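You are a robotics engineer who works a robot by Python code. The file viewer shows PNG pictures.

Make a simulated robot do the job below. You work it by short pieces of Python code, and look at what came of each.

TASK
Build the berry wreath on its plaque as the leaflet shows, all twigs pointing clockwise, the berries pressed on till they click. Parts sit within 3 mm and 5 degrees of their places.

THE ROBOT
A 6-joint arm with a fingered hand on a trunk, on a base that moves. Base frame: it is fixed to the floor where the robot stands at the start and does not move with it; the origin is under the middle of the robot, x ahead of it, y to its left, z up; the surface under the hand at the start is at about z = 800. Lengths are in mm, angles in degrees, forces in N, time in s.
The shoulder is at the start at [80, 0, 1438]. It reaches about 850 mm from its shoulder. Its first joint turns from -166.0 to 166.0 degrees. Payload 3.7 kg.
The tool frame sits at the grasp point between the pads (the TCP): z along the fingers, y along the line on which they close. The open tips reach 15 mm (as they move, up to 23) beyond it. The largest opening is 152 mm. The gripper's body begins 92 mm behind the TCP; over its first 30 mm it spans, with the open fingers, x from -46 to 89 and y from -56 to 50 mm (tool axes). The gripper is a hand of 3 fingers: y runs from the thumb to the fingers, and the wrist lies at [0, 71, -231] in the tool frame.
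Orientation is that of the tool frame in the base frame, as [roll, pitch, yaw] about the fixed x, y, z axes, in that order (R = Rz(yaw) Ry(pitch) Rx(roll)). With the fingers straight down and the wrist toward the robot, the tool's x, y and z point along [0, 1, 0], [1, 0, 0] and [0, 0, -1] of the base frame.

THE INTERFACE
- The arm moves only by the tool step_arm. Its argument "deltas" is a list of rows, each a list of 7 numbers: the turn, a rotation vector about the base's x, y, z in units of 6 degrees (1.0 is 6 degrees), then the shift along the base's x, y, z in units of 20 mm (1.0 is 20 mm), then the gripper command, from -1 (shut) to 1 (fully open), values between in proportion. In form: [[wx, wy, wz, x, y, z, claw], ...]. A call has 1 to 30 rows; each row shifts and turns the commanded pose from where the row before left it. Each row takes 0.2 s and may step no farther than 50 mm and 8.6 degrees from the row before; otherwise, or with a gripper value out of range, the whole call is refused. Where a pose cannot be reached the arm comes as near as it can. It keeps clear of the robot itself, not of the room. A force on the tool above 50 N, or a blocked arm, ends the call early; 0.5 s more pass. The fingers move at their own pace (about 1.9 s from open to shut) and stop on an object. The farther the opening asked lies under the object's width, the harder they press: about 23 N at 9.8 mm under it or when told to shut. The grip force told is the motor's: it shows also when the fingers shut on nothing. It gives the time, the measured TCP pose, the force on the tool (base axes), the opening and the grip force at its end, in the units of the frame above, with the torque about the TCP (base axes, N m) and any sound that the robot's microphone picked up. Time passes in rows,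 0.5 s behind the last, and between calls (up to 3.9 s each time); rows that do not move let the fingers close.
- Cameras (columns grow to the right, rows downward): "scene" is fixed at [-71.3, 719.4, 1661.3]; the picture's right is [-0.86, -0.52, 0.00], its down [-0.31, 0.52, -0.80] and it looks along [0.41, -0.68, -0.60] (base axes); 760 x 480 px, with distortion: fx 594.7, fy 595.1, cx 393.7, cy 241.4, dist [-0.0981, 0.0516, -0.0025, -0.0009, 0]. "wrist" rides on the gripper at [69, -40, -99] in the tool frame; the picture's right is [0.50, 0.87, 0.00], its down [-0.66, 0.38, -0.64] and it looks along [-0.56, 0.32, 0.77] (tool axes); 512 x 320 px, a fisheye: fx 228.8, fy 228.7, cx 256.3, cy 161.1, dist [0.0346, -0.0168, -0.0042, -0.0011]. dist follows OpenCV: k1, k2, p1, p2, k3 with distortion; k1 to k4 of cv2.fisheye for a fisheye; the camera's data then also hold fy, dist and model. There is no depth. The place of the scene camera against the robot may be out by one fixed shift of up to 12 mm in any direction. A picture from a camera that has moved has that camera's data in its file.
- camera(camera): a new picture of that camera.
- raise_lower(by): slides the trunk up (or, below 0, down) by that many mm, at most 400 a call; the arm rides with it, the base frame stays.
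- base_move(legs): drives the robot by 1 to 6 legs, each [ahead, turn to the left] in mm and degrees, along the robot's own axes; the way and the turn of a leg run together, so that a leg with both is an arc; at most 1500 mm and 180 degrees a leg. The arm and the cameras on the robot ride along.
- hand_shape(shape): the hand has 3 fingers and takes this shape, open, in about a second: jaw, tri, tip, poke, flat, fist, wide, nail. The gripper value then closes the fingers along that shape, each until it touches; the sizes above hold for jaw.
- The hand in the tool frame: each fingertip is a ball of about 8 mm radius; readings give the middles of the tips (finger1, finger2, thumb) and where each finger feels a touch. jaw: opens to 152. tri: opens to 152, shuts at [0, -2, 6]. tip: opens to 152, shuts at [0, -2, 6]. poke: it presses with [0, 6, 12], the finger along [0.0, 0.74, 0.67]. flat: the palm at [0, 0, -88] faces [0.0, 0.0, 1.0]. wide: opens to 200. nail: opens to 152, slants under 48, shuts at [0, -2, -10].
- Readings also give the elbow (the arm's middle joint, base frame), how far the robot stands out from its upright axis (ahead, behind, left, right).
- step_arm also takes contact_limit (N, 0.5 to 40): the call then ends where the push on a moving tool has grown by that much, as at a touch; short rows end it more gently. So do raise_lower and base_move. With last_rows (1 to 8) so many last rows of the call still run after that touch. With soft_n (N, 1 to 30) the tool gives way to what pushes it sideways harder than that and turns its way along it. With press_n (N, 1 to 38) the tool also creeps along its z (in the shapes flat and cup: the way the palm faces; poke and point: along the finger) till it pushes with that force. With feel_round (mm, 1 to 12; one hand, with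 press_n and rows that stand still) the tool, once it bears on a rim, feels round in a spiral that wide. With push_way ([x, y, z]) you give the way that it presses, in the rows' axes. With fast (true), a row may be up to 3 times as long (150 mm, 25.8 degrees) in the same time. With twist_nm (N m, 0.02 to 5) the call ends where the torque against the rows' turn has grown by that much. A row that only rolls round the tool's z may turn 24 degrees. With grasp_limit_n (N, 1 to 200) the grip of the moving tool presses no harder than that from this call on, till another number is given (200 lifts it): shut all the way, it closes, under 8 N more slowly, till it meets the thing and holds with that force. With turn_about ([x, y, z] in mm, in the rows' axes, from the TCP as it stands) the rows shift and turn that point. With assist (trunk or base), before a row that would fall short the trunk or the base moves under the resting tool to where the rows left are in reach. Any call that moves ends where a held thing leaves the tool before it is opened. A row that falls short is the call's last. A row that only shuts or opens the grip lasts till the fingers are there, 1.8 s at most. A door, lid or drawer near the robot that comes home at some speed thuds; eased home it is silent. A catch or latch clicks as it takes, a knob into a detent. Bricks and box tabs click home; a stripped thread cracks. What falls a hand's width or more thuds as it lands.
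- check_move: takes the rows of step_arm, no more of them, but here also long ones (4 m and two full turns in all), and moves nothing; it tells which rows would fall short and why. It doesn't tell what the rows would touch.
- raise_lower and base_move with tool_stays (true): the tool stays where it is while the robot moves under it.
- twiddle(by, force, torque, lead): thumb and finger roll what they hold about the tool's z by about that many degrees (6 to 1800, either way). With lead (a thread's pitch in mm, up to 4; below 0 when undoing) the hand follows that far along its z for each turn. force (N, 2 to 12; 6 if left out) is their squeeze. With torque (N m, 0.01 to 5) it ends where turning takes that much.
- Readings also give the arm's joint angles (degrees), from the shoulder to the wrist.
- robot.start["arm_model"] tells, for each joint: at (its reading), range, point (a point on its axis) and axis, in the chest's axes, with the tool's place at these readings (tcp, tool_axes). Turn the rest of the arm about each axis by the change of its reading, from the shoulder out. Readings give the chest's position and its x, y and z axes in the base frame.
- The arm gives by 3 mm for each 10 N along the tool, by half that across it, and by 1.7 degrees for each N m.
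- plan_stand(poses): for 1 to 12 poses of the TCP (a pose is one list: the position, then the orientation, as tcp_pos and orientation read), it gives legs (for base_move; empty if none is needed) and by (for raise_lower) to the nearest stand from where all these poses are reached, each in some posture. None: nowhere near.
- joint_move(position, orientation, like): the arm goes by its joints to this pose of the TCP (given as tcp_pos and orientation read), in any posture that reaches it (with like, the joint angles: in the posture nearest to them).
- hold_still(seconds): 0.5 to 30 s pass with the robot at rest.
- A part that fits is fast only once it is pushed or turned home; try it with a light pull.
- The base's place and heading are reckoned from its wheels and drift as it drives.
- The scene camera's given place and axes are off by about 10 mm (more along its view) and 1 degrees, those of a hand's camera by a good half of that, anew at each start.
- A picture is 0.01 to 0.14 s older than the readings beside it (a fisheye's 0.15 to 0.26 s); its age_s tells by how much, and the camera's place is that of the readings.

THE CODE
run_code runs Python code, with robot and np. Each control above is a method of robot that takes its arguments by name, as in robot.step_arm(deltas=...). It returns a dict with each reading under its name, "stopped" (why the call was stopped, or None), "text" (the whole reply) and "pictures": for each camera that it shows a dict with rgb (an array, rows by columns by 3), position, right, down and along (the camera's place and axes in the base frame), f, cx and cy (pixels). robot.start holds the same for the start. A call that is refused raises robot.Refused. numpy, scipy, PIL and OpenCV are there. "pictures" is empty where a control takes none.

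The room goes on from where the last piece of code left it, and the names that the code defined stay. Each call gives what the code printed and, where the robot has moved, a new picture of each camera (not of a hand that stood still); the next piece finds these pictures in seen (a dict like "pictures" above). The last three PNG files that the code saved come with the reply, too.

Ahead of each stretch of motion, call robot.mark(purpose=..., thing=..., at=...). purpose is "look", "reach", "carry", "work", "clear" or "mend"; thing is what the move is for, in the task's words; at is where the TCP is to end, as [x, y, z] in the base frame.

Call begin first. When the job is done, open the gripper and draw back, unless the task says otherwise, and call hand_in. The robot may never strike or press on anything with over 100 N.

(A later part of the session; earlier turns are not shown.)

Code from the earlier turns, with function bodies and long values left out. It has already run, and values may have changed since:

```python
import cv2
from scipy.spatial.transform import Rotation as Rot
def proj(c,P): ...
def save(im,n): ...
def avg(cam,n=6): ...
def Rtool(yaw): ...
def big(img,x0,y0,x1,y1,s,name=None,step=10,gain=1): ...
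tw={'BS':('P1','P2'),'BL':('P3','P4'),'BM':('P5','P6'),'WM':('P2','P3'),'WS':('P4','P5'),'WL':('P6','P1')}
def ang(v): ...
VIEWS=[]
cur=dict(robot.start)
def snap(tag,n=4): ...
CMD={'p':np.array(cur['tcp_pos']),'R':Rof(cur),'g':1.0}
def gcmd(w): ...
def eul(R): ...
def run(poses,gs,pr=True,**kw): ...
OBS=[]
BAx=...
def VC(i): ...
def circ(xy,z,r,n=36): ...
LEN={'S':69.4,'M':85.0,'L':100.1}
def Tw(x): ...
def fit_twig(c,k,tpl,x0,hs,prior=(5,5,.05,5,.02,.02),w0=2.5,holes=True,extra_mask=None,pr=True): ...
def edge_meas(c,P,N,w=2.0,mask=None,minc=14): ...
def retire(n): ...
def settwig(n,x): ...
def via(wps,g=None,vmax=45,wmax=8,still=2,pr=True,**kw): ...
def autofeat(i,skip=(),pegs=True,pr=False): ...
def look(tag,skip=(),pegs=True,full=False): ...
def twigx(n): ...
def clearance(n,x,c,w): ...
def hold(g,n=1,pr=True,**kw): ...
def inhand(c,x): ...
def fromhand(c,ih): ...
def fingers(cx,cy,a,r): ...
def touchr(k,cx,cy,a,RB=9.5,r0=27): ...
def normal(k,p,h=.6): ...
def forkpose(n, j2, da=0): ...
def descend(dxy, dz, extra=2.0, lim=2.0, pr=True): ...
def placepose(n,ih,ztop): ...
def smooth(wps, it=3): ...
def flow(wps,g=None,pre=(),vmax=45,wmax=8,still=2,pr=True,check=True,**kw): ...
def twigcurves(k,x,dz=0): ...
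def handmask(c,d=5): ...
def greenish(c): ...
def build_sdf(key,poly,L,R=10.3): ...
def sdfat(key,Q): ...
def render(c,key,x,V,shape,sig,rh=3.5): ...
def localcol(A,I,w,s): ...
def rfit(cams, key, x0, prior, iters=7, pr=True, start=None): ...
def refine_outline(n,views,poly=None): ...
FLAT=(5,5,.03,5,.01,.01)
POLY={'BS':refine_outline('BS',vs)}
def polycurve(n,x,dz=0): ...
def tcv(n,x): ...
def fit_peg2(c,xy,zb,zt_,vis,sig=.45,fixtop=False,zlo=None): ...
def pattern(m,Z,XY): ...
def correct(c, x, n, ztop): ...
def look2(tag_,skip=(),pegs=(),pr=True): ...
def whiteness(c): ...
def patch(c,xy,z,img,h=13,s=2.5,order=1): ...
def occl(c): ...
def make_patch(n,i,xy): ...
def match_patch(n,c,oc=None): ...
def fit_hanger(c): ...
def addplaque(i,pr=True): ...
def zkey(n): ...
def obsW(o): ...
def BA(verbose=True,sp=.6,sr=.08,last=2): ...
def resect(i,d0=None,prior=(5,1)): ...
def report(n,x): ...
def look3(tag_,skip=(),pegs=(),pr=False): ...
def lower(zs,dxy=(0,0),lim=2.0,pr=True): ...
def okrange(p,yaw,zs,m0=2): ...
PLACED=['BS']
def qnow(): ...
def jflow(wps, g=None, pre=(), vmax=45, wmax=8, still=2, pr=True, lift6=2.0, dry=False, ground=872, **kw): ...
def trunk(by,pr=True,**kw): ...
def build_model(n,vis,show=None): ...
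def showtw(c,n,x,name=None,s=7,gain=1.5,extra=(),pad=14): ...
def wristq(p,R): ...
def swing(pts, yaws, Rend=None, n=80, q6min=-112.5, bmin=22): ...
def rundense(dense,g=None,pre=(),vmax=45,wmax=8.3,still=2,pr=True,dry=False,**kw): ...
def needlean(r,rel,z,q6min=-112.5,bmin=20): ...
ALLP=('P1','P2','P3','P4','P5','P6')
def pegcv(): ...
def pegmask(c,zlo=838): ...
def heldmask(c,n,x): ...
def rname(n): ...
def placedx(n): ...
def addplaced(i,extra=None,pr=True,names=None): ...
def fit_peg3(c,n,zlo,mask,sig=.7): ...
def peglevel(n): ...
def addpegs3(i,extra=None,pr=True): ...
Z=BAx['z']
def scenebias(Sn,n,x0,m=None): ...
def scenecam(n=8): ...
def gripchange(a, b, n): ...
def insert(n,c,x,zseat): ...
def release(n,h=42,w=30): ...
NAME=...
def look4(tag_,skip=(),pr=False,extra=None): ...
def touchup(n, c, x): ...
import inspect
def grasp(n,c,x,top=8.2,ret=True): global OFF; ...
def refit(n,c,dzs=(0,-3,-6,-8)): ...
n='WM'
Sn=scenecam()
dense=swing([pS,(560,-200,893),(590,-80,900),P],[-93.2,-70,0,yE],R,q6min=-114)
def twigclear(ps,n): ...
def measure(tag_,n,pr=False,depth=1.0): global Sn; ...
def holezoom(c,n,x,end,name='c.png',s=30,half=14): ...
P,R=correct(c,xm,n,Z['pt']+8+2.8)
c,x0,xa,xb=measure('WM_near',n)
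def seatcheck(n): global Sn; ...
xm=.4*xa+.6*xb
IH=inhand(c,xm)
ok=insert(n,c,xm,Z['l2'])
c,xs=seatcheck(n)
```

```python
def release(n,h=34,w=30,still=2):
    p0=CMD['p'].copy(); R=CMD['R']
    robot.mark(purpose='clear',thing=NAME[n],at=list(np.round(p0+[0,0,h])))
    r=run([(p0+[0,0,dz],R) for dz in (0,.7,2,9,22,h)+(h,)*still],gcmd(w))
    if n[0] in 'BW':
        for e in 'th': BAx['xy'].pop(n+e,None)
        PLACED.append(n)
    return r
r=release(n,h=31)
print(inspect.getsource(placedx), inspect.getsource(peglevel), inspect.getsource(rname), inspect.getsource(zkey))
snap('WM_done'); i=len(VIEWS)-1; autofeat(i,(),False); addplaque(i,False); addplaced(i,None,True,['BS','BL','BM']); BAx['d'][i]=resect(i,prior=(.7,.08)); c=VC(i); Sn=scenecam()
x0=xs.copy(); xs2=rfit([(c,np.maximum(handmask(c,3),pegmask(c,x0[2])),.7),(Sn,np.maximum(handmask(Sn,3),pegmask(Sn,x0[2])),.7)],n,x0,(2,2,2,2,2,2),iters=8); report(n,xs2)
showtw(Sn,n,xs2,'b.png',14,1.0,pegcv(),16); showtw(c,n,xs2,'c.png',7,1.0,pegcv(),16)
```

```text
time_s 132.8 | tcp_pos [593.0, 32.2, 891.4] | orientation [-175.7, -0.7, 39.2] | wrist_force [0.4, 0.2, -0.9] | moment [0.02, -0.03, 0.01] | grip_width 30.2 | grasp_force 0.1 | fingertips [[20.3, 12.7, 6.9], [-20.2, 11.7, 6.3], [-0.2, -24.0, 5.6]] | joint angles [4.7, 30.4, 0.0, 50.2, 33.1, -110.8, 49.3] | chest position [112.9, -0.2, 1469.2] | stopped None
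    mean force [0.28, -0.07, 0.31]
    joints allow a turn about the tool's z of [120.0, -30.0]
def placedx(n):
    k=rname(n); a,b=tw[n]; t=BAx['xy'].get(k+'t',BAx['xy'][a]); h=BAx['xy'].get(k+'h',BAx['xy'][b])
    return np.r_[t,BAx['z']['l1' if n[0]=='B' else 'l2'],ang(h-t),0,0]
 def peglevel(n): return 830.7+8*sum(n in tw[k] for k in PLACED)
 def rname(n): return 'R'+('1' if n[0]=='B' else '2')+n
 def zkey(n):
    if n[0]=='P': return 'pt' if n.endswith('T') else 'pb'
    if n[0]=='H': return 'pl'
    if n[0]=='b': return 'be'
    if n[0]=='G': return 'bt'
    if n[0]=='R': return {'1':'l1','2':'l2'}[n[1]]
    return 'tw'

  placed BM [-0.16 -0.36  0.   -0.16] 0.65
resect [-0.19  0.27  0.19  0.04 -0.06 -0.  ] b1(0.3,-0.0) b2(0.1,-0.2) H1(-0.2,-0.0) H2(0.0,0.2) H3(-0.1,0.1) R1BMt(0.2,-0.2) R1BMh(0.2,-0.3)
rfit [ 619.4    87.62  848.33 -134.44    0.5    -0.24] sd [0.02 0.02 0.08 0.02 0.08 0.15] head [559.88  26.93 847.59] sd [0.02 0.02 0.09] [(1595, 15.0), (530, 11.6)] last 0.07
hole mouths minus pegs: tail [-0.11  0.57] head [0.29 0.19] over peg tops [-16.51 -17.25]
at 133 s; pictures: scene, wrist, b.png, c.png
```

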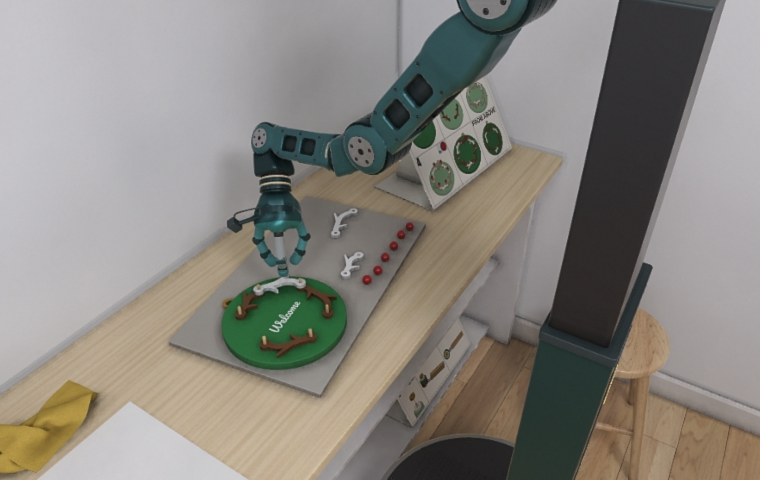

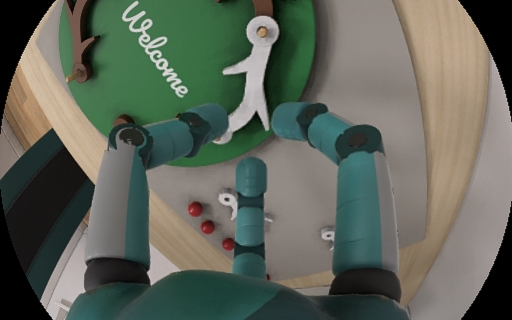

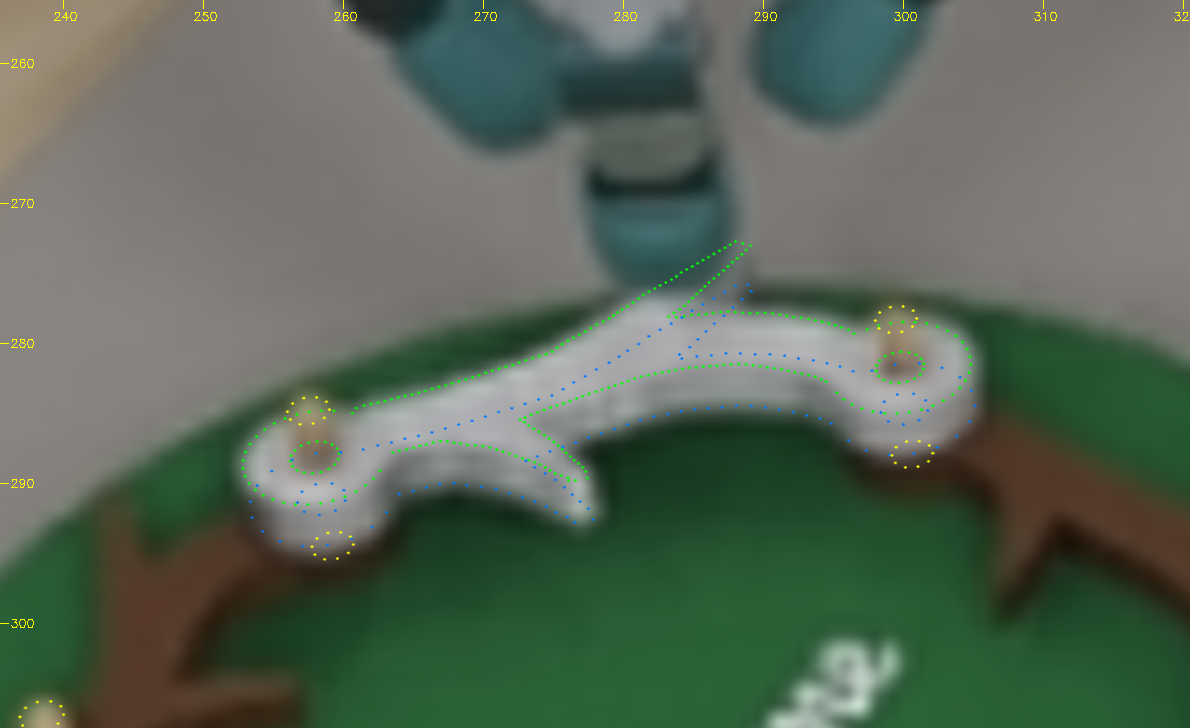

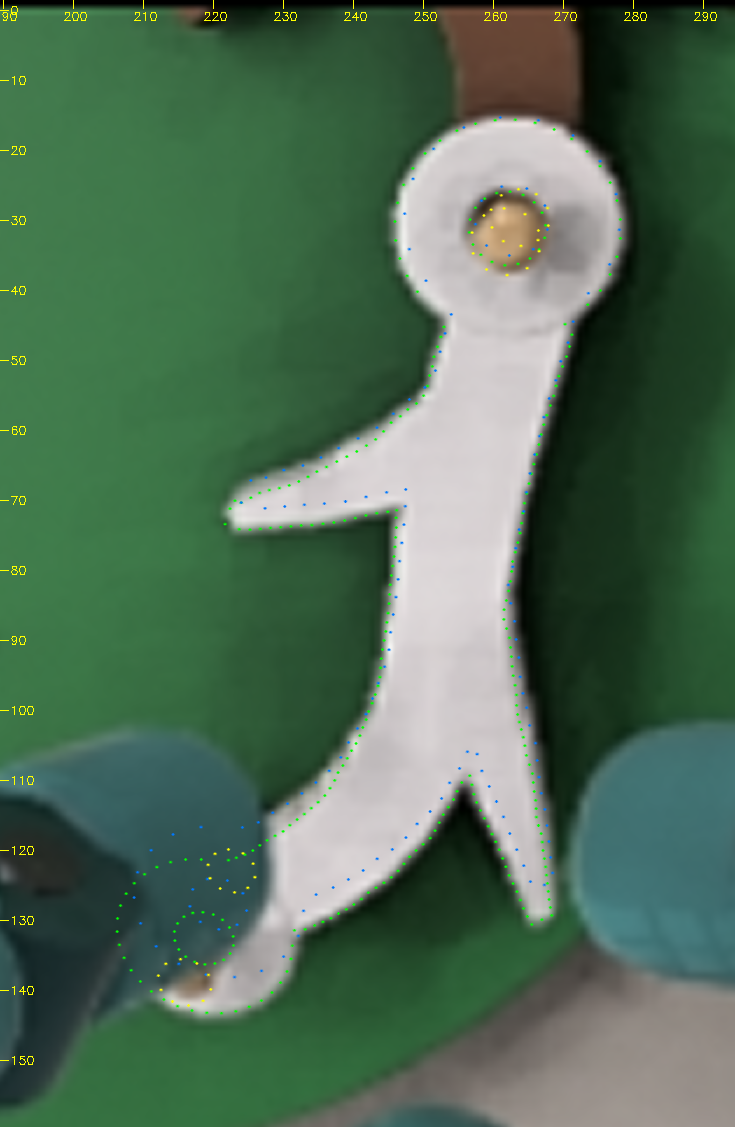

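```python
Z['l2']=847.5
n='WS'
p,yaw=forkpose(n,0); Ph=np.r_[p[:2],Z['tw']+21.5]; print(Ph,yaw)
for z in (850,845,842,836,828): print(z,np.round(wristq(np.r_[p[:2],z],Rtool(yaw)),1))
pS=CMD['p'].copy(); yS=ang(CMD['R'][:,0])
dense=swing([pS,(590,-25,892),(555,-100,862),Ph],[yS,50,80,yaw],q6min=-113)
ps=rundense(dense,dry=True,still=3)
def fingerclear(ps,w=30):
    m=[]
    for p,Rr in ps:
        T=np.array([p+Rr@np.array([(w/2+10)*np.cos(a),(w/2+10)*np.sin(a),5.5]) for a in np.radians([30,150,-90])])
        d=min(np.hypot(max(0,np.linalg.norm(t[:2]-BAx['xy'][k])-3),max(0,t[2]-Z['pt']-6))-10 for t in T for k in ALLP)
        m.append((d,T[:,2].min()-10))
    return np.round(np.min(m,0),1)
print(fingerclear(dense))
```

```text
[ 536.34579477 -115.41485617  842.22432581] 94.13632003454063
850 [  35.7 -113.5 1179.3]
845 [  33.5 -111.9 1181.1]
842 [  32.2 -111.  1182.3]
836 [  29.2 -108.9 1185.1]
828 [  24.6 -105.8 1189.9]
max lean 19.0 ends [0. 0. 0. 0.]
rows 14 min z 842.2 camera x 628
[594.  23. 892.] [-177.4   -3.2   41.5] [   6.   28.    0.   55.   32. -112.   46.] 0.0
[589.  -5. 889.] [172.  -10.8  49.4] [   9.   18.    0.   73.   26. -112.   34.] 0.0
[575. -47. 878.] [164.9  -7.2  63. ] [  12.   15.    0.   76.   14. -113.   17.] 0.0
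[558. -84. 864.] [163.9  -0.5  76.5] [  13.   14.    0.   74.    1. -112.    0.] 0.0
[ 543. -108.  849.] [171.7   2.4  88.5] [  14.   19.    0.   63.   -9. -112.  -13.] 0.0
[ 536. -115.  842.] [-180.     0.    94.1] [  15.   27.    0.   46.  -13. -111.  -20.] 0.0
[ 536. -115.  842.] [-180.     0.    94.1] [  15.   27.    0.   46.  -13. -111.  -20.] 0.0
every row is in reach
fingertips at the last pose, as now bent (base frame): [[546.0, -95.0, 835.0], [549.0, -135.0, 834.0], [511.0, -117.0, 834.0]]
[ 12.5 826.7]
at 133 s; pictures: scene, wrist
```

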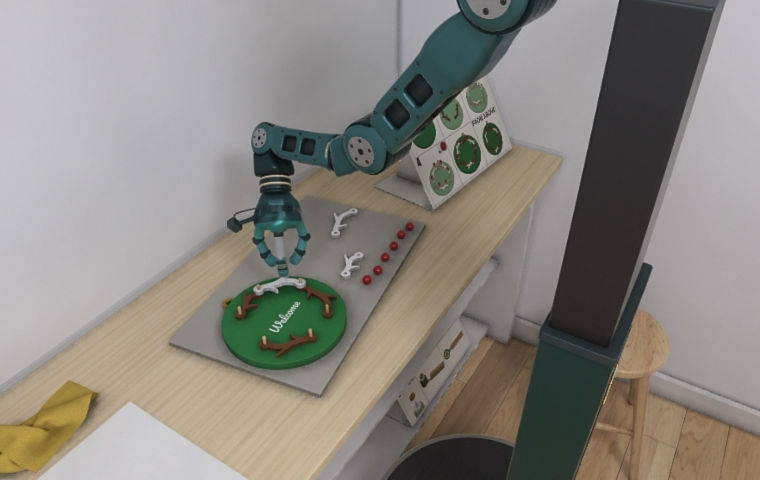

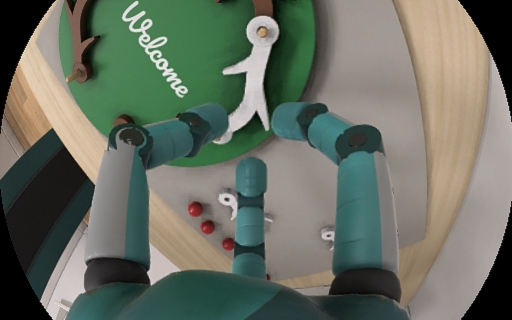

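```python
dense=swing([pS,(592,-35,893),(572,-85,848),(548,-108,844),Ph],[yS,33,45,72,yaw],q6min=-113.5)
fc=fingerclear(dense); print(fc)
assert fc[0]>8 and fc[1]>824.5
robot.mark(purpose='reach',thing=NAME[n],at=list(np.round(np.r_[p[:2],Z['tw']+8])))
r=rundense(dense,still=3)
c=look4('WS_hover',(n,),True)
x=rfit([(c,handmask(c,5),.7)],n,twigx(n),FLAT); print(np.round(x-twigx(n),2)); clearance(n,x,c,30)
showtw(c,n,x,'a.png',6,1.0,(),25)
```

```text
max lean 1.0 ends [0. 0. 0. 0.]
[ 19.1 826.7]
rows 13 min z 842.2 camera x 641
time_s 135.4 | tcp_pos [535.1, -116.0, 840.9] | orientation [179.6, -0.3, 94.2] | wrist_force [0.3, 0.8, -1.0] | moment [-0.01, 0.01, 0.01] | grip_width 30.2 | grasp_force 0.0 | fingertips [[20.3, 12.7, 6.9], [-20.2, 11.7, 6.3], [-0.2, -24.0, 5.6]] | joint angles [15.2, 26.9, 0.0, 46.2, -12.8, -110.8, -20.0] | chest position [112.8, -0.4, 1469.2] | stopped None
    mean force [-0.13, -0.45, 0.27]
    joints allow a turn about the tool's z of [190.0, -150.0]
features ['WLt']
60 []
  placed WM [-0.19  0.83 -0.    0.35] 0.53
resect [-0.05 -0.09  0.14 -0.02 -0.    0.01] WLt(0.0,0.1) R2WMt(-0.0,-0.0) R2WMh(0.0,-0.0)
tcpE [ 535.29 -115.16  841.5 ] [179.6  -0.3  94.2] cmd [ 536.35 -115.41  842.22] [180.    0.   94.1] off [-1.06  0.26 -0.73]
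rfit [515.43 -69.63 820.76 -80.85  -0.     0.  ] sd [0.01 0.02 0.03 0.02 0.01 0.01] head [ 526.43 -137.9   820.77] sd [0.02 0.02 0.03] [(2046, 11.5)] last 0.01
[-0.27  0.59  0.04  0.01 -0.    0.  ]
clearance f1,f2,thumb [3.8, np.float64(2.9), 2.6] centre [48.1 12.4 20.7]
at 135 s; pictures: scene, wrist, a.png
```

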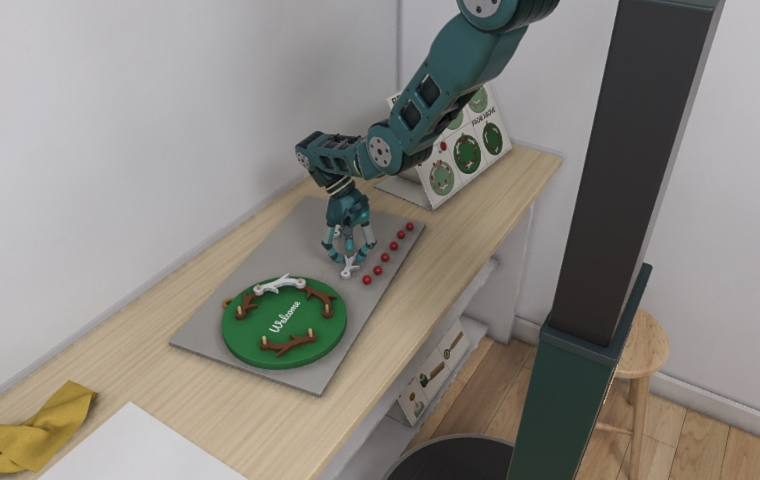

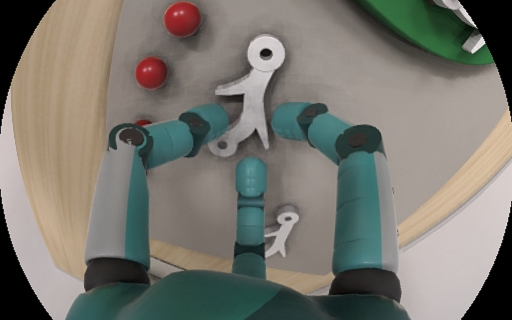

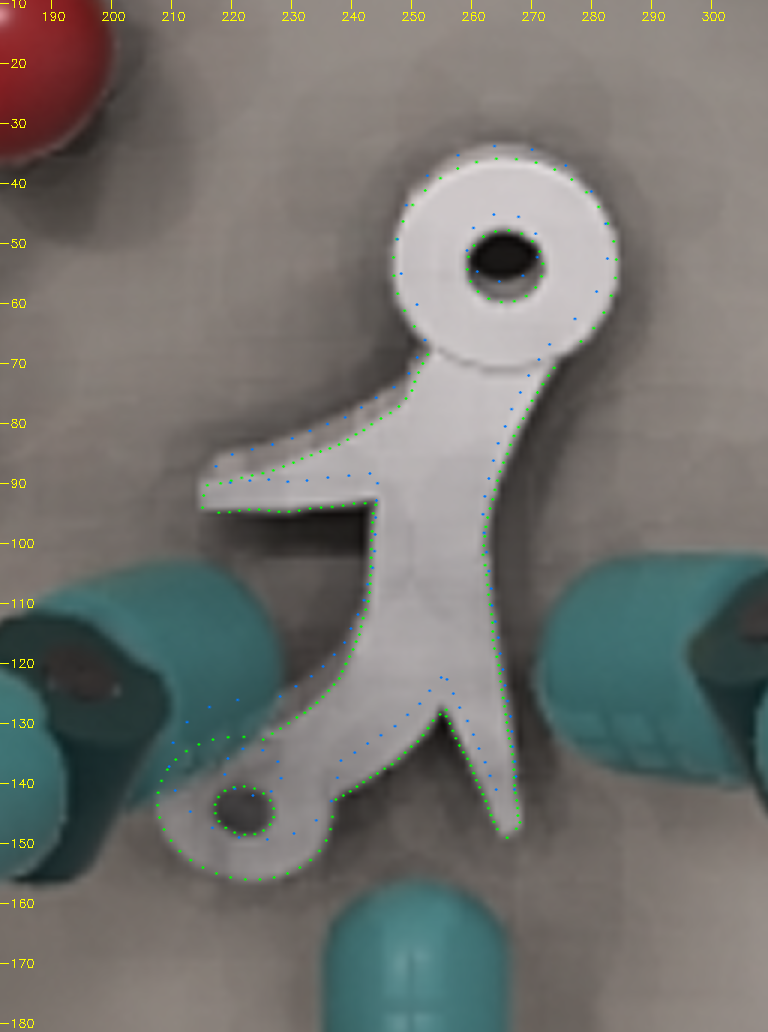

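```python
OBS[:]=[o for o in OBS if not o[1].startswith('R2WM')]
o_,R_=Tw(xs2); BAx['xy']['R2WMt']=o_[:2].copy(); BAx['xy']['R2WMh']=(o_+R_[:,0]*LEN['M'])[:2].copy()
iv=[k for k,v in enumerate(VIEWS) if v['tag']=='WM_done'][0]; addplaced(iv,None,True,['WM'])
c,x=grasp(n,c,x,8.0)
if cur['grasp_force']>4 and all(t is not None for t in cur['touch']):
    IH=inhand(c,x)
    P,R=placepose(n,IH,Z['pt']+8+19); print(P,eul(R))
    robot.mark(purpose='carry',thing=NAME[n],at=list(np.round(P)))
    pS=CMD['p'].copy(); RS=CMD['R']
    r=run([(pS+[0,0,dz],RS) for dz in (2,4.5,6,6,6)],-1)
    snap('WS_up'); c=VC(len(VIEWS)-1); res=refit(n,c,(-4,-6))
    print([np.round(inhand(c,q)[0],2) for q in res])
    showtw(c,n,res[1],'a.png',6,1.0,(),25)
```

```text
placed WM [-0.04 -0.02  0.01  0.04] 0.77
time_s 136.6 | tcp_pos [535.4, -114.5, 829.1] | orientation [179.7, -0.5, 94.1] | wrist_force [-0.3, 0.2, 1.5] | moment [0.0, 0.02, 0.0] | grip_width 30.3 | grasp_force 0.1 | fingertips [[20.3, 12.7, 6.9], [-20.2, 11.7, 6.3], [-0.2, -24.0, 5.6]] | joint angles [15.1, 29.2, 0.0, 38.9, -12.4, -105.9, -18.7] | chest position [112.6, -0.3, 1469.2] | stopped None
    touch [[20.0, 9.8, 16.1], None, [-3.8, -24.5, 16.2]]
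    joints allow a turn about the tool's z of [190.0, -150.0]
rfit [515.4  -69.82 821.08 -80.83   0.     0.  ] sd [0.02 0.02 0.05 0.02 0.01 0.01] head [ 526.43 -138.08  821.08] sd [0.02 0.02 0.05] [(2274, 10.4)] last 0.01
clearance f1,f2,thumb [4.5, 2.8, 2.0] centre [47.4 12.8  7.7]
time_s 138.1 | tcp_pos [535.0, -114.2, 829.1] | orientation [179.7, -0.5, 94.1] | wrist_force [1.3, 0.1, 0.6] | moment [0.01, 0.0, -0.01] | grip_width 15.2 | grasp_force 6.8 | fingertips [[14.0, 8.4, 5.7], [-13.5, 7.1, 5.3], [-0.2, -14.5, 5.8]] | joint angles [15.1, 29.2, 0.0, 38.9, -12.4, -105.9, -18.7] | chest position [112.5, -0.0, 1469.1] | stopped None
    mean force [0.41, 0.64, 2.0]
    touch [[11.4, 4.3, 6.1], [-9.6, 4.0, 6.8], [1.3, -10.2, 7.8]]
    joints allow a turn about the tool's z of [190.0, -150.0]
rfit [515.34 -70.17 822.07 -80.59   0.     0.  ] sd [0.02 0.02 0.07 0.03 0.01 0.01] head [ 526.65 -138.39  822.06] sd [0.04 0.02 0.07] [(1623, 11.4)] last 0.0
in hand [ 45.44016138 -16.71796377   6.94220646]
[446.58558217 106.75796222 890.56924262] [179.7  -0.4 -86.2]
time_s 139.6 | tcp_pos [536.3, -115.5, 833.6] | orientation [179.7, -0.5, 94.1] | wrist_force [0.7, 0.0, 0.0] | moment [-0.01, -0.01, 0.01] | grip_width 15.1 | grasp_force 6.5 | fingertips [[14.0, 8.4, 5.7], [-13.5, 7.1, 5.3], [-0.2, -14.5, 5.8]] | joint angles [15.1, 28.3, 0.0, 42.0, -12.6, -108.0, -19.2] | chest position [112.7, -0.2, 1469.2] | stopped None
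    mean force [-0.23, 0.01, -0.29]
    touch [[10.5, 4.1, 7.4], [-10.1, 4.8, 8.2], [0.7, -9.8, 7.0]]
    joints allow a turn about the tool's z of [190.0, -150.0]
rfit [515.99 -70.85 828.14 -80.41   0.49   0.85] sd [0.02 0.03 0.11 0.03 0.1  0.2 ] head [ 527.52 -139.03  827.55] sd [0.04 0.03 0.08] [(1706, 11.7)] last 0.01
rfit [515.87 -70.76 828.69 -80.01   2.56   2.13] sd [0.03 0.03 0.15 0.05 0.16 0.31] head [ 527.85 -138.79  825.6 ] sd [0.05 0.04 0.14] [(1729, 14.6)] last 0.86
[array([ 45.64, -17.02,   6.61]), array([ 45.75, -17.14,   6.06])]
at 140 s; pictures: scene, wrist, a.png
```

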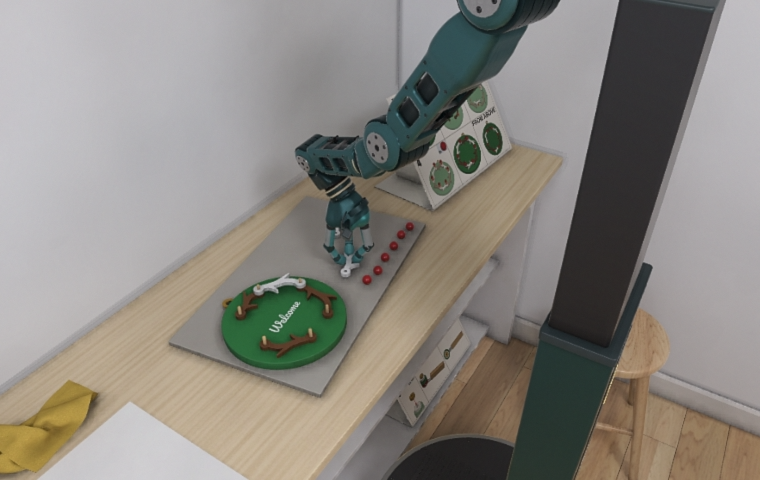

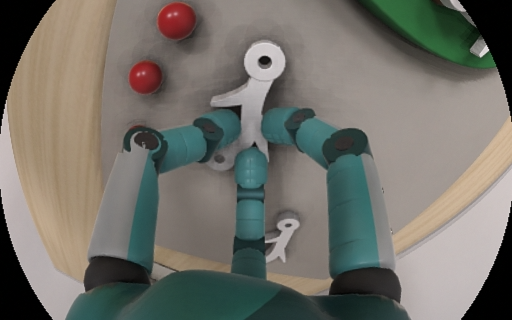

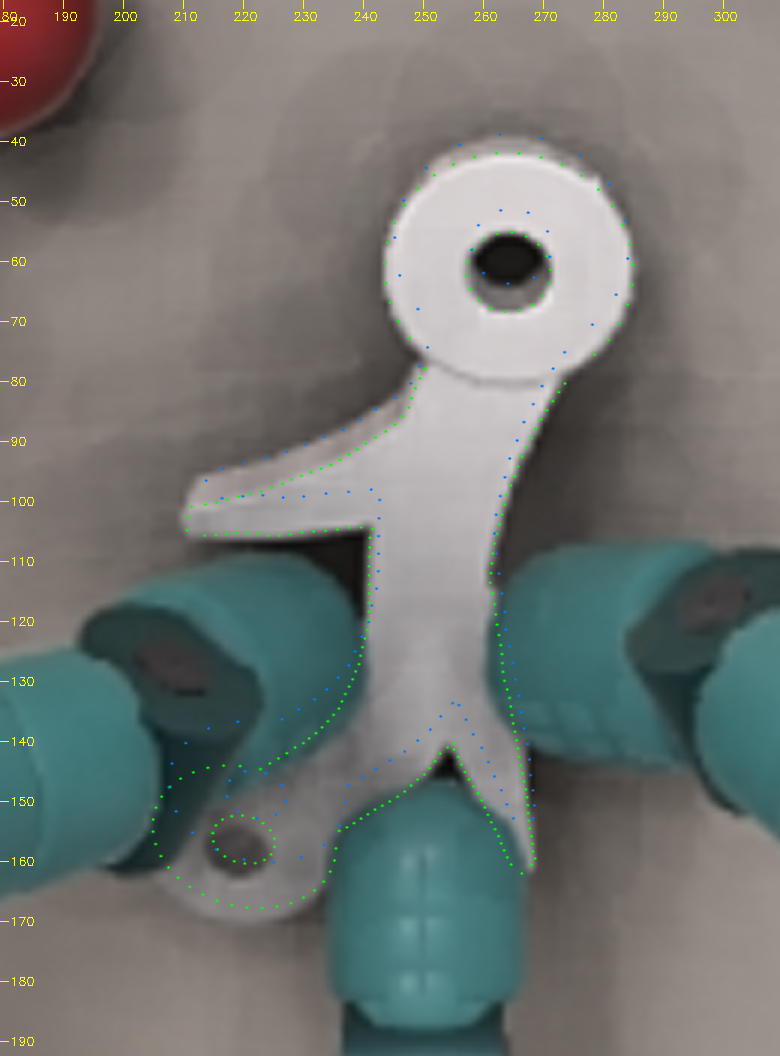

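```python
IH=inhand(c,res[0])
r=hold(-1,4,grasp_limit_n=11)
snap('WS_up1'); c=VC(len(VIEWS)-1); res=refit(n,c,(0,-6))
print([np.round(inhand(c,q)[0],2) for q in res])
showtw(c,n,res[0],'a.png',6,1.0,(),25); showtw(c,n,res[1],'b.png',6,1.0,(),25)
```

```text
time_s 140.6 | tcp_pos [536.6, -115.5, 834.0] | orientation [179.7, -0.5, 94.1] | wrist_force [0.4, -0.6, 0.4] | moment [0.01, -0.01, -0.01] | grip_width 12.8 | grasp_force 4.5 | fingertips [[9.9, 5.8, 4.5], [-7.4, 3.5, 2.9], [-0.3, -11.1, 5.0]] | joint angles [15.1, 28.3, 0.0, 42.0, -12.6, -108.1, -19.2] | chest position [112.7, -0.2, 1469.2] | stopped None
    mean force [0.16, 0.12, 0.37]
    touch [[10.8, 1.4, 14.0], None, [4.2, -13.2, 14.1]]
    joints allow a turn about the tool's z of [190.0, -150.0]
rfit [515.02 -70.78 825.21 -79.63  -2.65  -7.23] sd [0.05 0.05 0.26 0.08 0.29 0.33] head [ 527.46 -138.73  828.4 ] sd [0.1  0.05 0.32] [(1567, 14.6)] last 1.04
rfit [514.12 -70.53 822.92 -80.85   1.27   0.71] sd [0.03 0.03 0.14 0.05 0.17 0.27] head [ 525.12 -138.78  821.39] sd [0.06 0.03 0.15] [(1454, 11.0)] last 0.33
[array([ 45.77, -18.26,   9.93]), array([ 46.07, -19.15,  12.22])]
at 141 s; pictures: scene, wrist, a.png, b.png
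```

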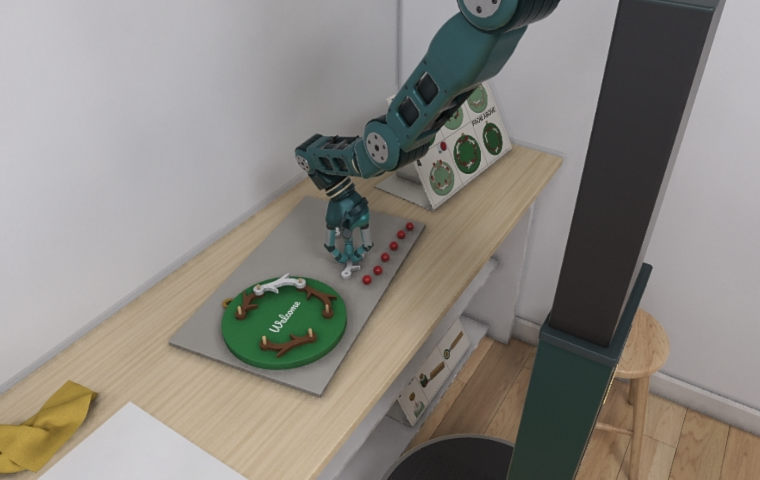

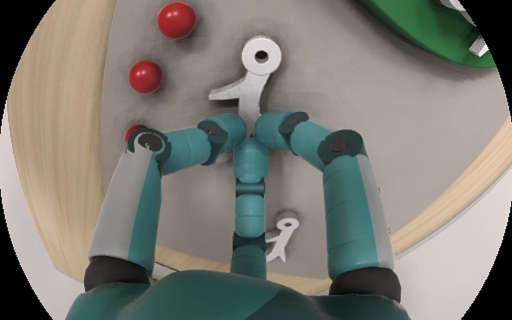

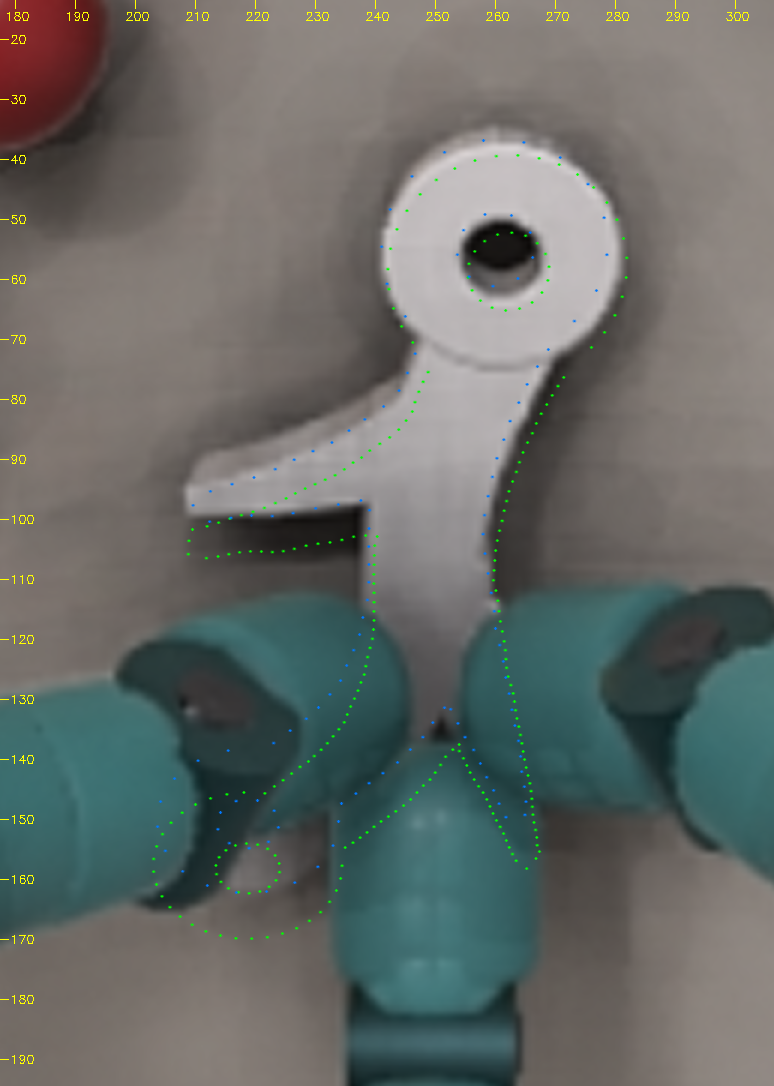

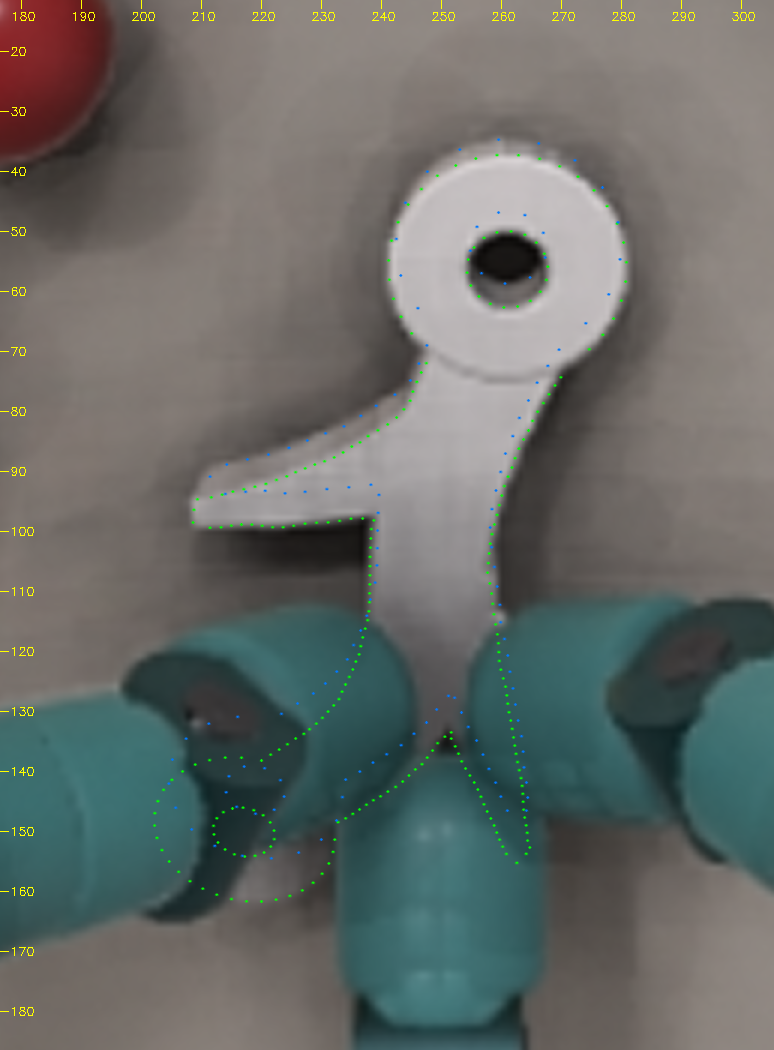

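```python
IH=inhand(c,res[1])
r=run([(pS+[0,0,dz],RS) for dz in (8,11,13,13,13)],-1,grasp_limit_n=7)
snap('WS_up2'); c=VC(len(VIEWS)-1); res=refit(n,c,(0,))
Sn=scenecam(); xb=rfit([(c,handmask(c,3),.7),(Sn,handmask(Sn,3),.7)],n,res[0],(2,2,2,2,2,2),iters=8)
print([np.round(inhand(c,q)[0],2) for q in res+[xb]])
showtw(c,n,res[0],'a.png',6,1.0,(),25)
```

```text
time_s 141.7 | tcp_pos [533.7, -115.3, 842.0] | orientation [179.7, -0.5, 94.1] | wrist_force [0.2, -0.1, -0.9] | moment [0.02, 0.01, 0.0] | grip_width 13.3 | grasp_force 3.3 | fingertips [[10.0, 5.9, 3.6], [-9.7, 6.2, 3.8], [-0.2, -12.8, 5.6]] | joint angles [15.2, 26.9, 0.0, 46.3, -12.8, -110.9, -20.0] | chest position [112.7, -0.3, 1469.2] | stopped None
    mean force [0.17, -0.53, -0.12]
    touch [[9.8, 0.0, 12.0], None, [3.8, -13.2, 13.7]]
    joints allow a turn about the tool's z of [190.0, -150.0]
rfit [513.16 -70.85 831.68 -82.55   3.66   0.43] sd [0.03 0.03 0.13 0.05 0.14 0.22] head [ 522.11 -139.27  827.27] sd [0.05 0.03 0.12] [(1514, 10.4)] last 0.01
rfit [513.15 -70.84 831.72 -82.53   3.69   0.58] sd [0.02 0.02 0.1  0.04 0.11 0.21] head [ 522.12 -139.26  827.27] sd [0.05 0.03 0.11] [(1547, 10.3), (243, 14.3)] last 0.01
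[array([ 45.94, -18.37,  10.7 ]), array([ 45.95, -18.38,  10.66])]
at 142 s; pictures: scene, wrist, a.png
```

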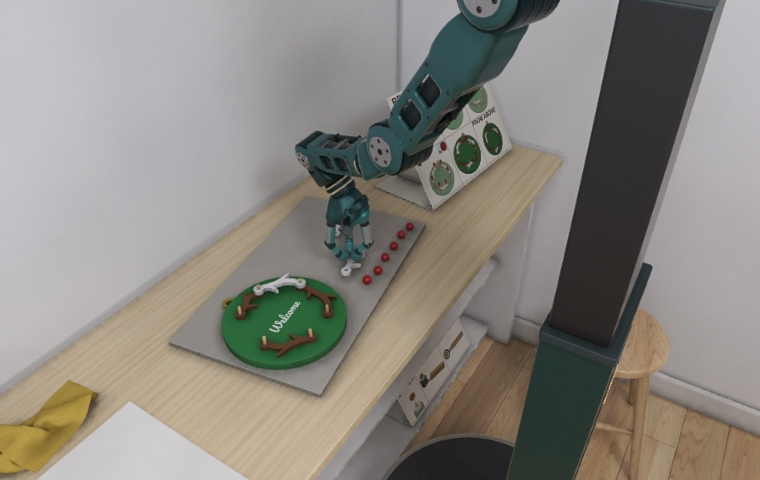

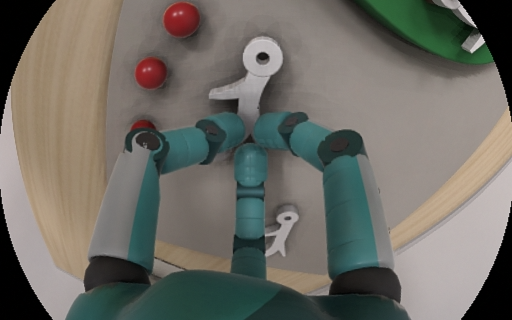

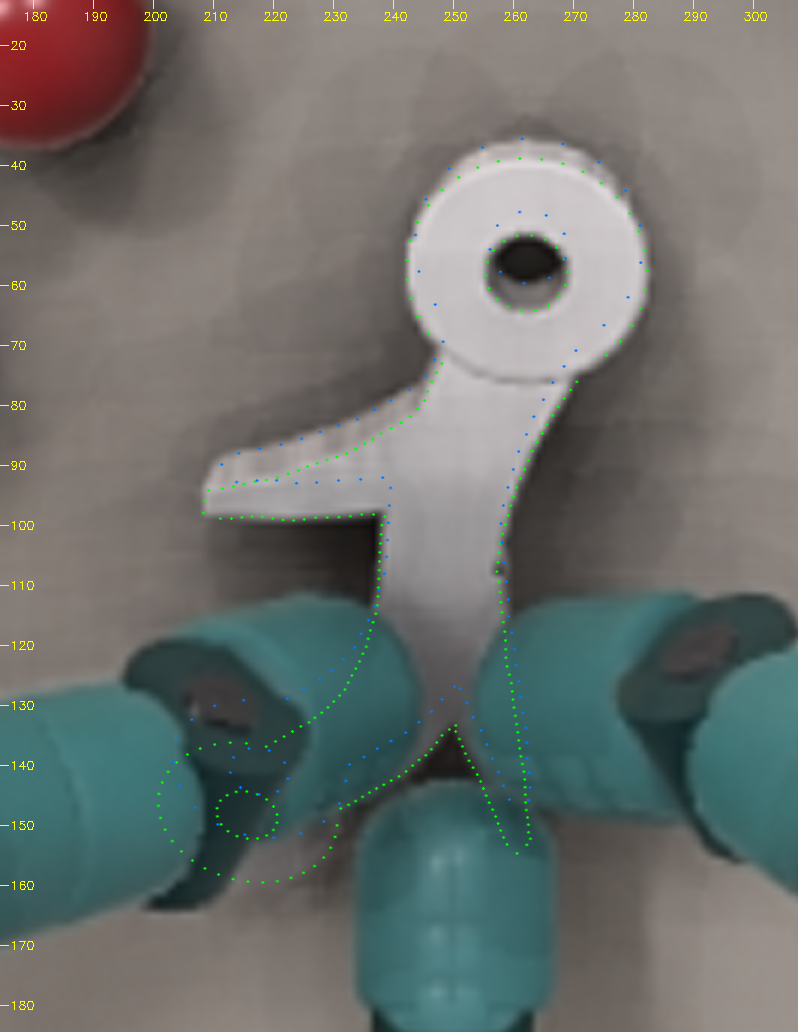

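```python
IH=inhand(c,xb); IH0=IH
P,R=placepose(n,IH,Z['pt']+8+19); print(P,eul(R)); yE=ang(R[:,0])%360
pS=CMD['p'].copy()
def heldclear(ps,n):
    m=[99,99,99]
    for p,Rr in ps:
        o=p+Rr@IH[0]; Q=o+np.r_[np.c_[POLY[n],np.full(len(POLY[n]),-8)],circ((0,0),-8,10.3),circ((LEN[n[1]],0),-8,10.3)]@(Rr@IH[1]).T
        m[2]=min(m[2],Q[:,2].min()-812.5)
        for k in ALLP:
            d=np.linalg.norm(Q[:,:2]-BAx['xy'][k],axis=1)
            if d.min()<18: m[0]=min(m[0],Q[d<18,2].min()-Z['pt'])
        for k in [k for k in BAx['xy'] if k[0]=='b' and '_' not in k]:
            d=np.linalg.norm(Q[:,:2]-BAx['xy'][k],axis=1)
            if d.min()<24: m[1]=min(m[1],Q[d<24,2].min()-829)
    return np.round(m,1)
dense=swing([pS,(545,-112,850),(545,-80,890),(495,30,903),P],[94.1,135,185,240,yE],R,q6min=-113.5)
print(heldclear(dense,n))
ps=rundense(dense,dry=True,still=3)
```

```text
[443.41036853 105.65948987 897.15428303] [180.    3.3 -84.3]
max lean 0.0 ends [0. 0. 0. 0.]
[19.   5.5  6.7]
rows 26 min z 843.4 camera x 508
[ 538. -115.  843.] [180.    0.1  98.7] [  14.   27.    0.   47.  -15. -111.  -23.] 0.0
[ 541. -112.  848.] [180.    0.3 115.2] [  11.   24.    0.   52.  -24. -109.  -38.] 0.0
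[ 542. -107.  854.] [180.    0.6 131.7] [   8.   20.    0.   60.  -31. -106.  -52.] 0.0
[542. -98. 862.] [180.    0.9 148.2] [   5.   16.    0.   69.  -36. -102.  -66.] 0.0
[540. -85. 871.] [180.    1.2 164.7] [  3.  11.   0.  78. -39. -96. -79.] 0.0
[535. -67. 881.] [ 180.     1.6 -178.8] [ -1.   6.   0.  87. -40. -90. -91.] 0.0
[526. -44. 889.] [ 180.     1.9 -162.3] [  -4.    1.    0.   95.  -38.  -84. -103.] 0.0
[514. -17. 894.] [ 180.     2.2 -145.8] [  -8.   -4.    0.  101.  -35.  -78. -114.] 0.0
[499.  14. 898.] [ 180.     2.6 -129.3] [ -12.   -8.    0.  106.  -30.  -71. -125.] 0.0
[481.  46. 899.] [ 180.     2.9 -112.7] [ -16.  -12.    0.  110.  -24.  -66. -137.] 0.0
[460.  80. 899.] [180.    3.1 -96.2] [ -21.  -15.    0.  112.  -17.  -61. -148.] 0.0
[443. 106. 897.] [180.    3.3 -84.3] [ -25.  -17.    0.  113.  -12.  -58. -157.] 0.0
[443. 106. 897.] [180.    3.3 -84.3] [ -25.  -17.    0.  113.  -12.  -58. -157.] 0.0
every row is in reach
fingertips at the last pose, as now bent (base frame): [[437.0, 95.0, 891.0], [435.0, 115.0, 892.0], [455.0, 107.0, 890.0]]
at 142 s; pictures: scene, wrist
```

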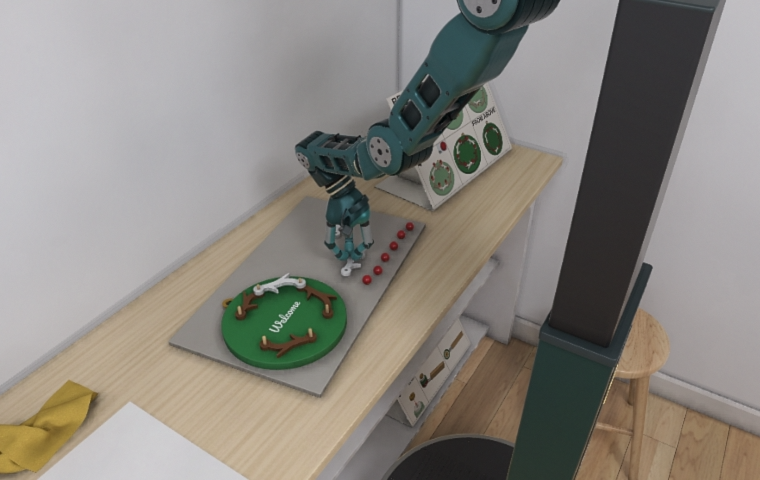

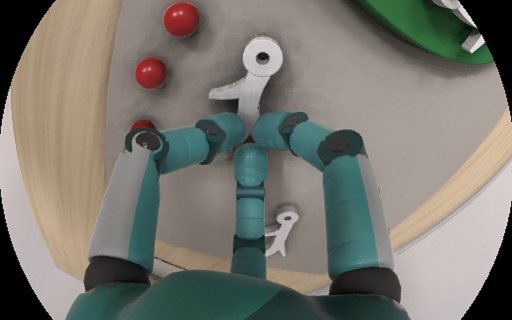

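```python
dense=swing([pS,(547,-112,857),(548,-80,892),(495,30,903),P],[94.1,135,185,240,yE],R,q6min=-113.5)
print(heldclear(dense,n))
k=[i for i,(p_,R_) in enumerate(dense) if ang(R_[:,0])%360>140][0]
r=rundense(dense[:k+1],still=2)
snap('WS_mid'); c=VC(len(VIEWS)-1); res=refit(n,c,(0,))
ih=inhand(c,res[0]); print(np.round(ih[0]-IH[0],2),np.round(Rot.from_matrix(ih[1]@IH[1].T).as_rotvec(degrees=True),2))
showtw(c,n,res[0],'a.png',6,1.0,(),25)
```

```text
max lean 0.0 ends [0. 0. 0. 0.]
[19.  13.2  6.7]
rows 9 min z 844.1 camera x 470
time_s 143.6 | tcp_pos [542.9, -101.5, 862.8] | orientation [180.0, 0.6, 142.1] | wrist_force [0.1, -0.6, -0.9] | moment [0.0, -0.02, -0.03] | grip_width 13.3 | grasp_force 3.3 | fingertips [[10.0, 5.9, 3.6], [-9.7, 6.2, 3.8], [-0.2, -12.8, 5.6]] | joint angles [6.5, 17.7, 0.0, 66.2, -34.8, -104.2, -60.9] | chest position [112.7, -0.2, 1469.2] | stopped None
    mean force [0.11, -0.36, 0.06]
    touch [[10.3, 0.5, 13.2], None, [5.2, -14.3, 15.4]]
    joints allow a turn about the tool's z of [40.0, -100.0]
rfit [495.89 -88.62 850.97 -35.48   3.06   2.25] sd [0.04 0.02 0.14 0.07 0.15 0.27] head [ 552.12 -128.7   847.28] sd [0.06 0.06 0.16] [(1480, 8.3)] last 0.01
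[-0.2   0.52  0.73] [-2.07  0.51  1.  ]
at 144 s; pictures: scene, wrist, a.png
```

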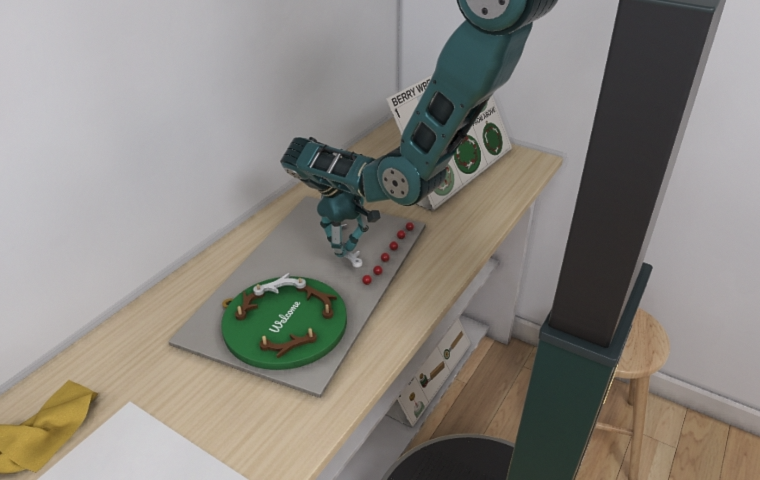

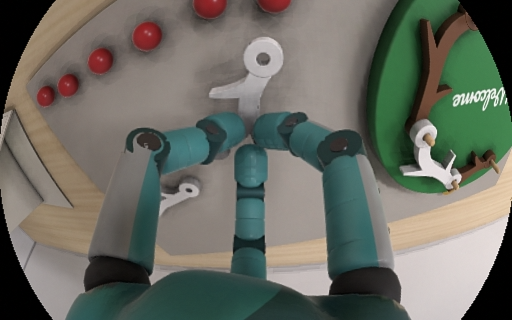

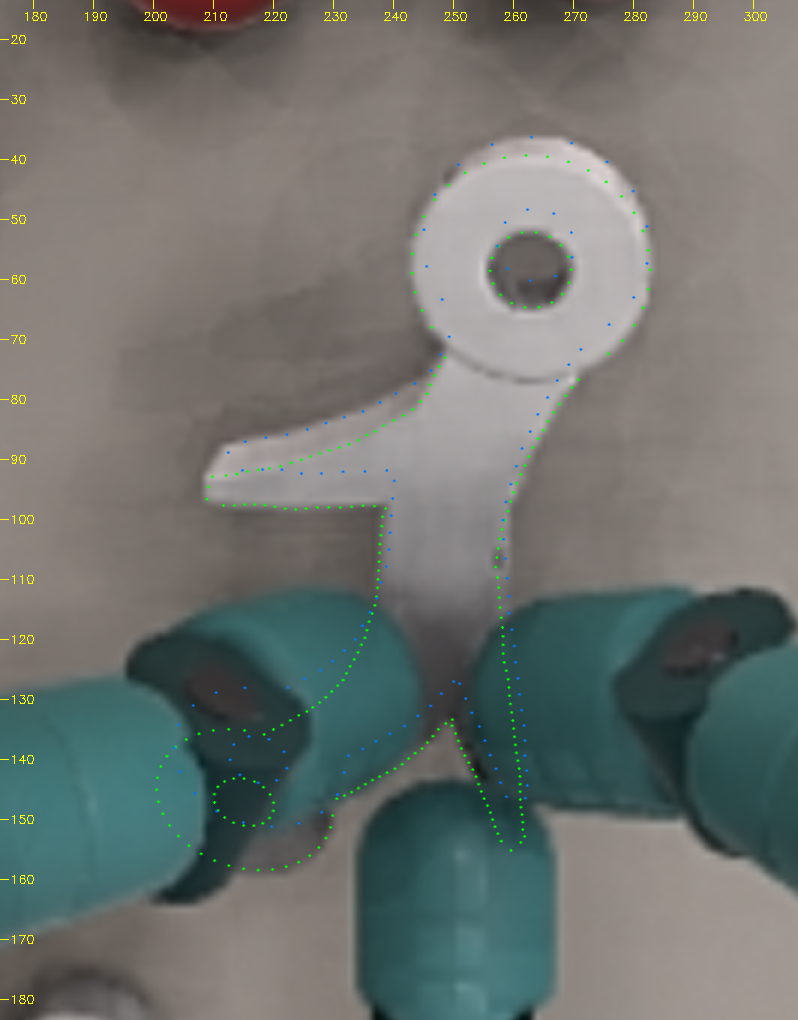

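```python
IH=ih; cA=c
r=hold(-1,4)
snap('WS_mid2'); c=VC(len(VIEWS)-1); res=refit(n,c,(0,))
ih=inhand(c,res[0]); print(np.round(ih[0]-IH[0],2),np.round(Rot.from_matrix(ih[1]@IH[1].T).as_rotvec(degrees=True),2))
save(np.hstack([big(cA['rgb'],195,25,295,175,6,None,10,1.2),big(c['rgb'],195,25,295,175,6,None,10,1.2)]),'a.png')
```

```text
time_s 144.5 | tcp_pos [542.7, -101.7, 862.6] | orientation [-180.0, 0.6, 141.7] | wrist_force [0.3, -0.4, 0.8] | moment [-0.02, -0.01, -0.04] | grip_width 13.3 | grasp_force 3.5 | fingertips [[10.0, 5.9, 3.6], [-9.7, 6.2, 3.8], [-0.2, -12.8, 5.6]] | joint angles [6.6, 17.8, 0.0, 66.1, -34.7, -104.3, -60.8] | chest position [112.7, -0.2, 1469.2] | stopped None
    mean force [-0.04, -0.05, -0.05]
    touch [[10.3, 0.4, 12.9], None, [5.1, -13.7, 15.6]]
    joints allow a turn about the tool's z of [40.0, -100.0]
rfit [495.72 -88.59 850.78 -35.73   3.11   2.28] sd [0.04 0.02 0.14 0.07 0.15 0.27] head [ 551.77 -128.91  847.03] sd [0.06 0.06 0.16] [(1481, 8.3)] last 0.01
[-0.   -0.01 -0.02] [-0.03  0.05 -0.01]
at 145 s; pictures: scene, wrist, a.png
```

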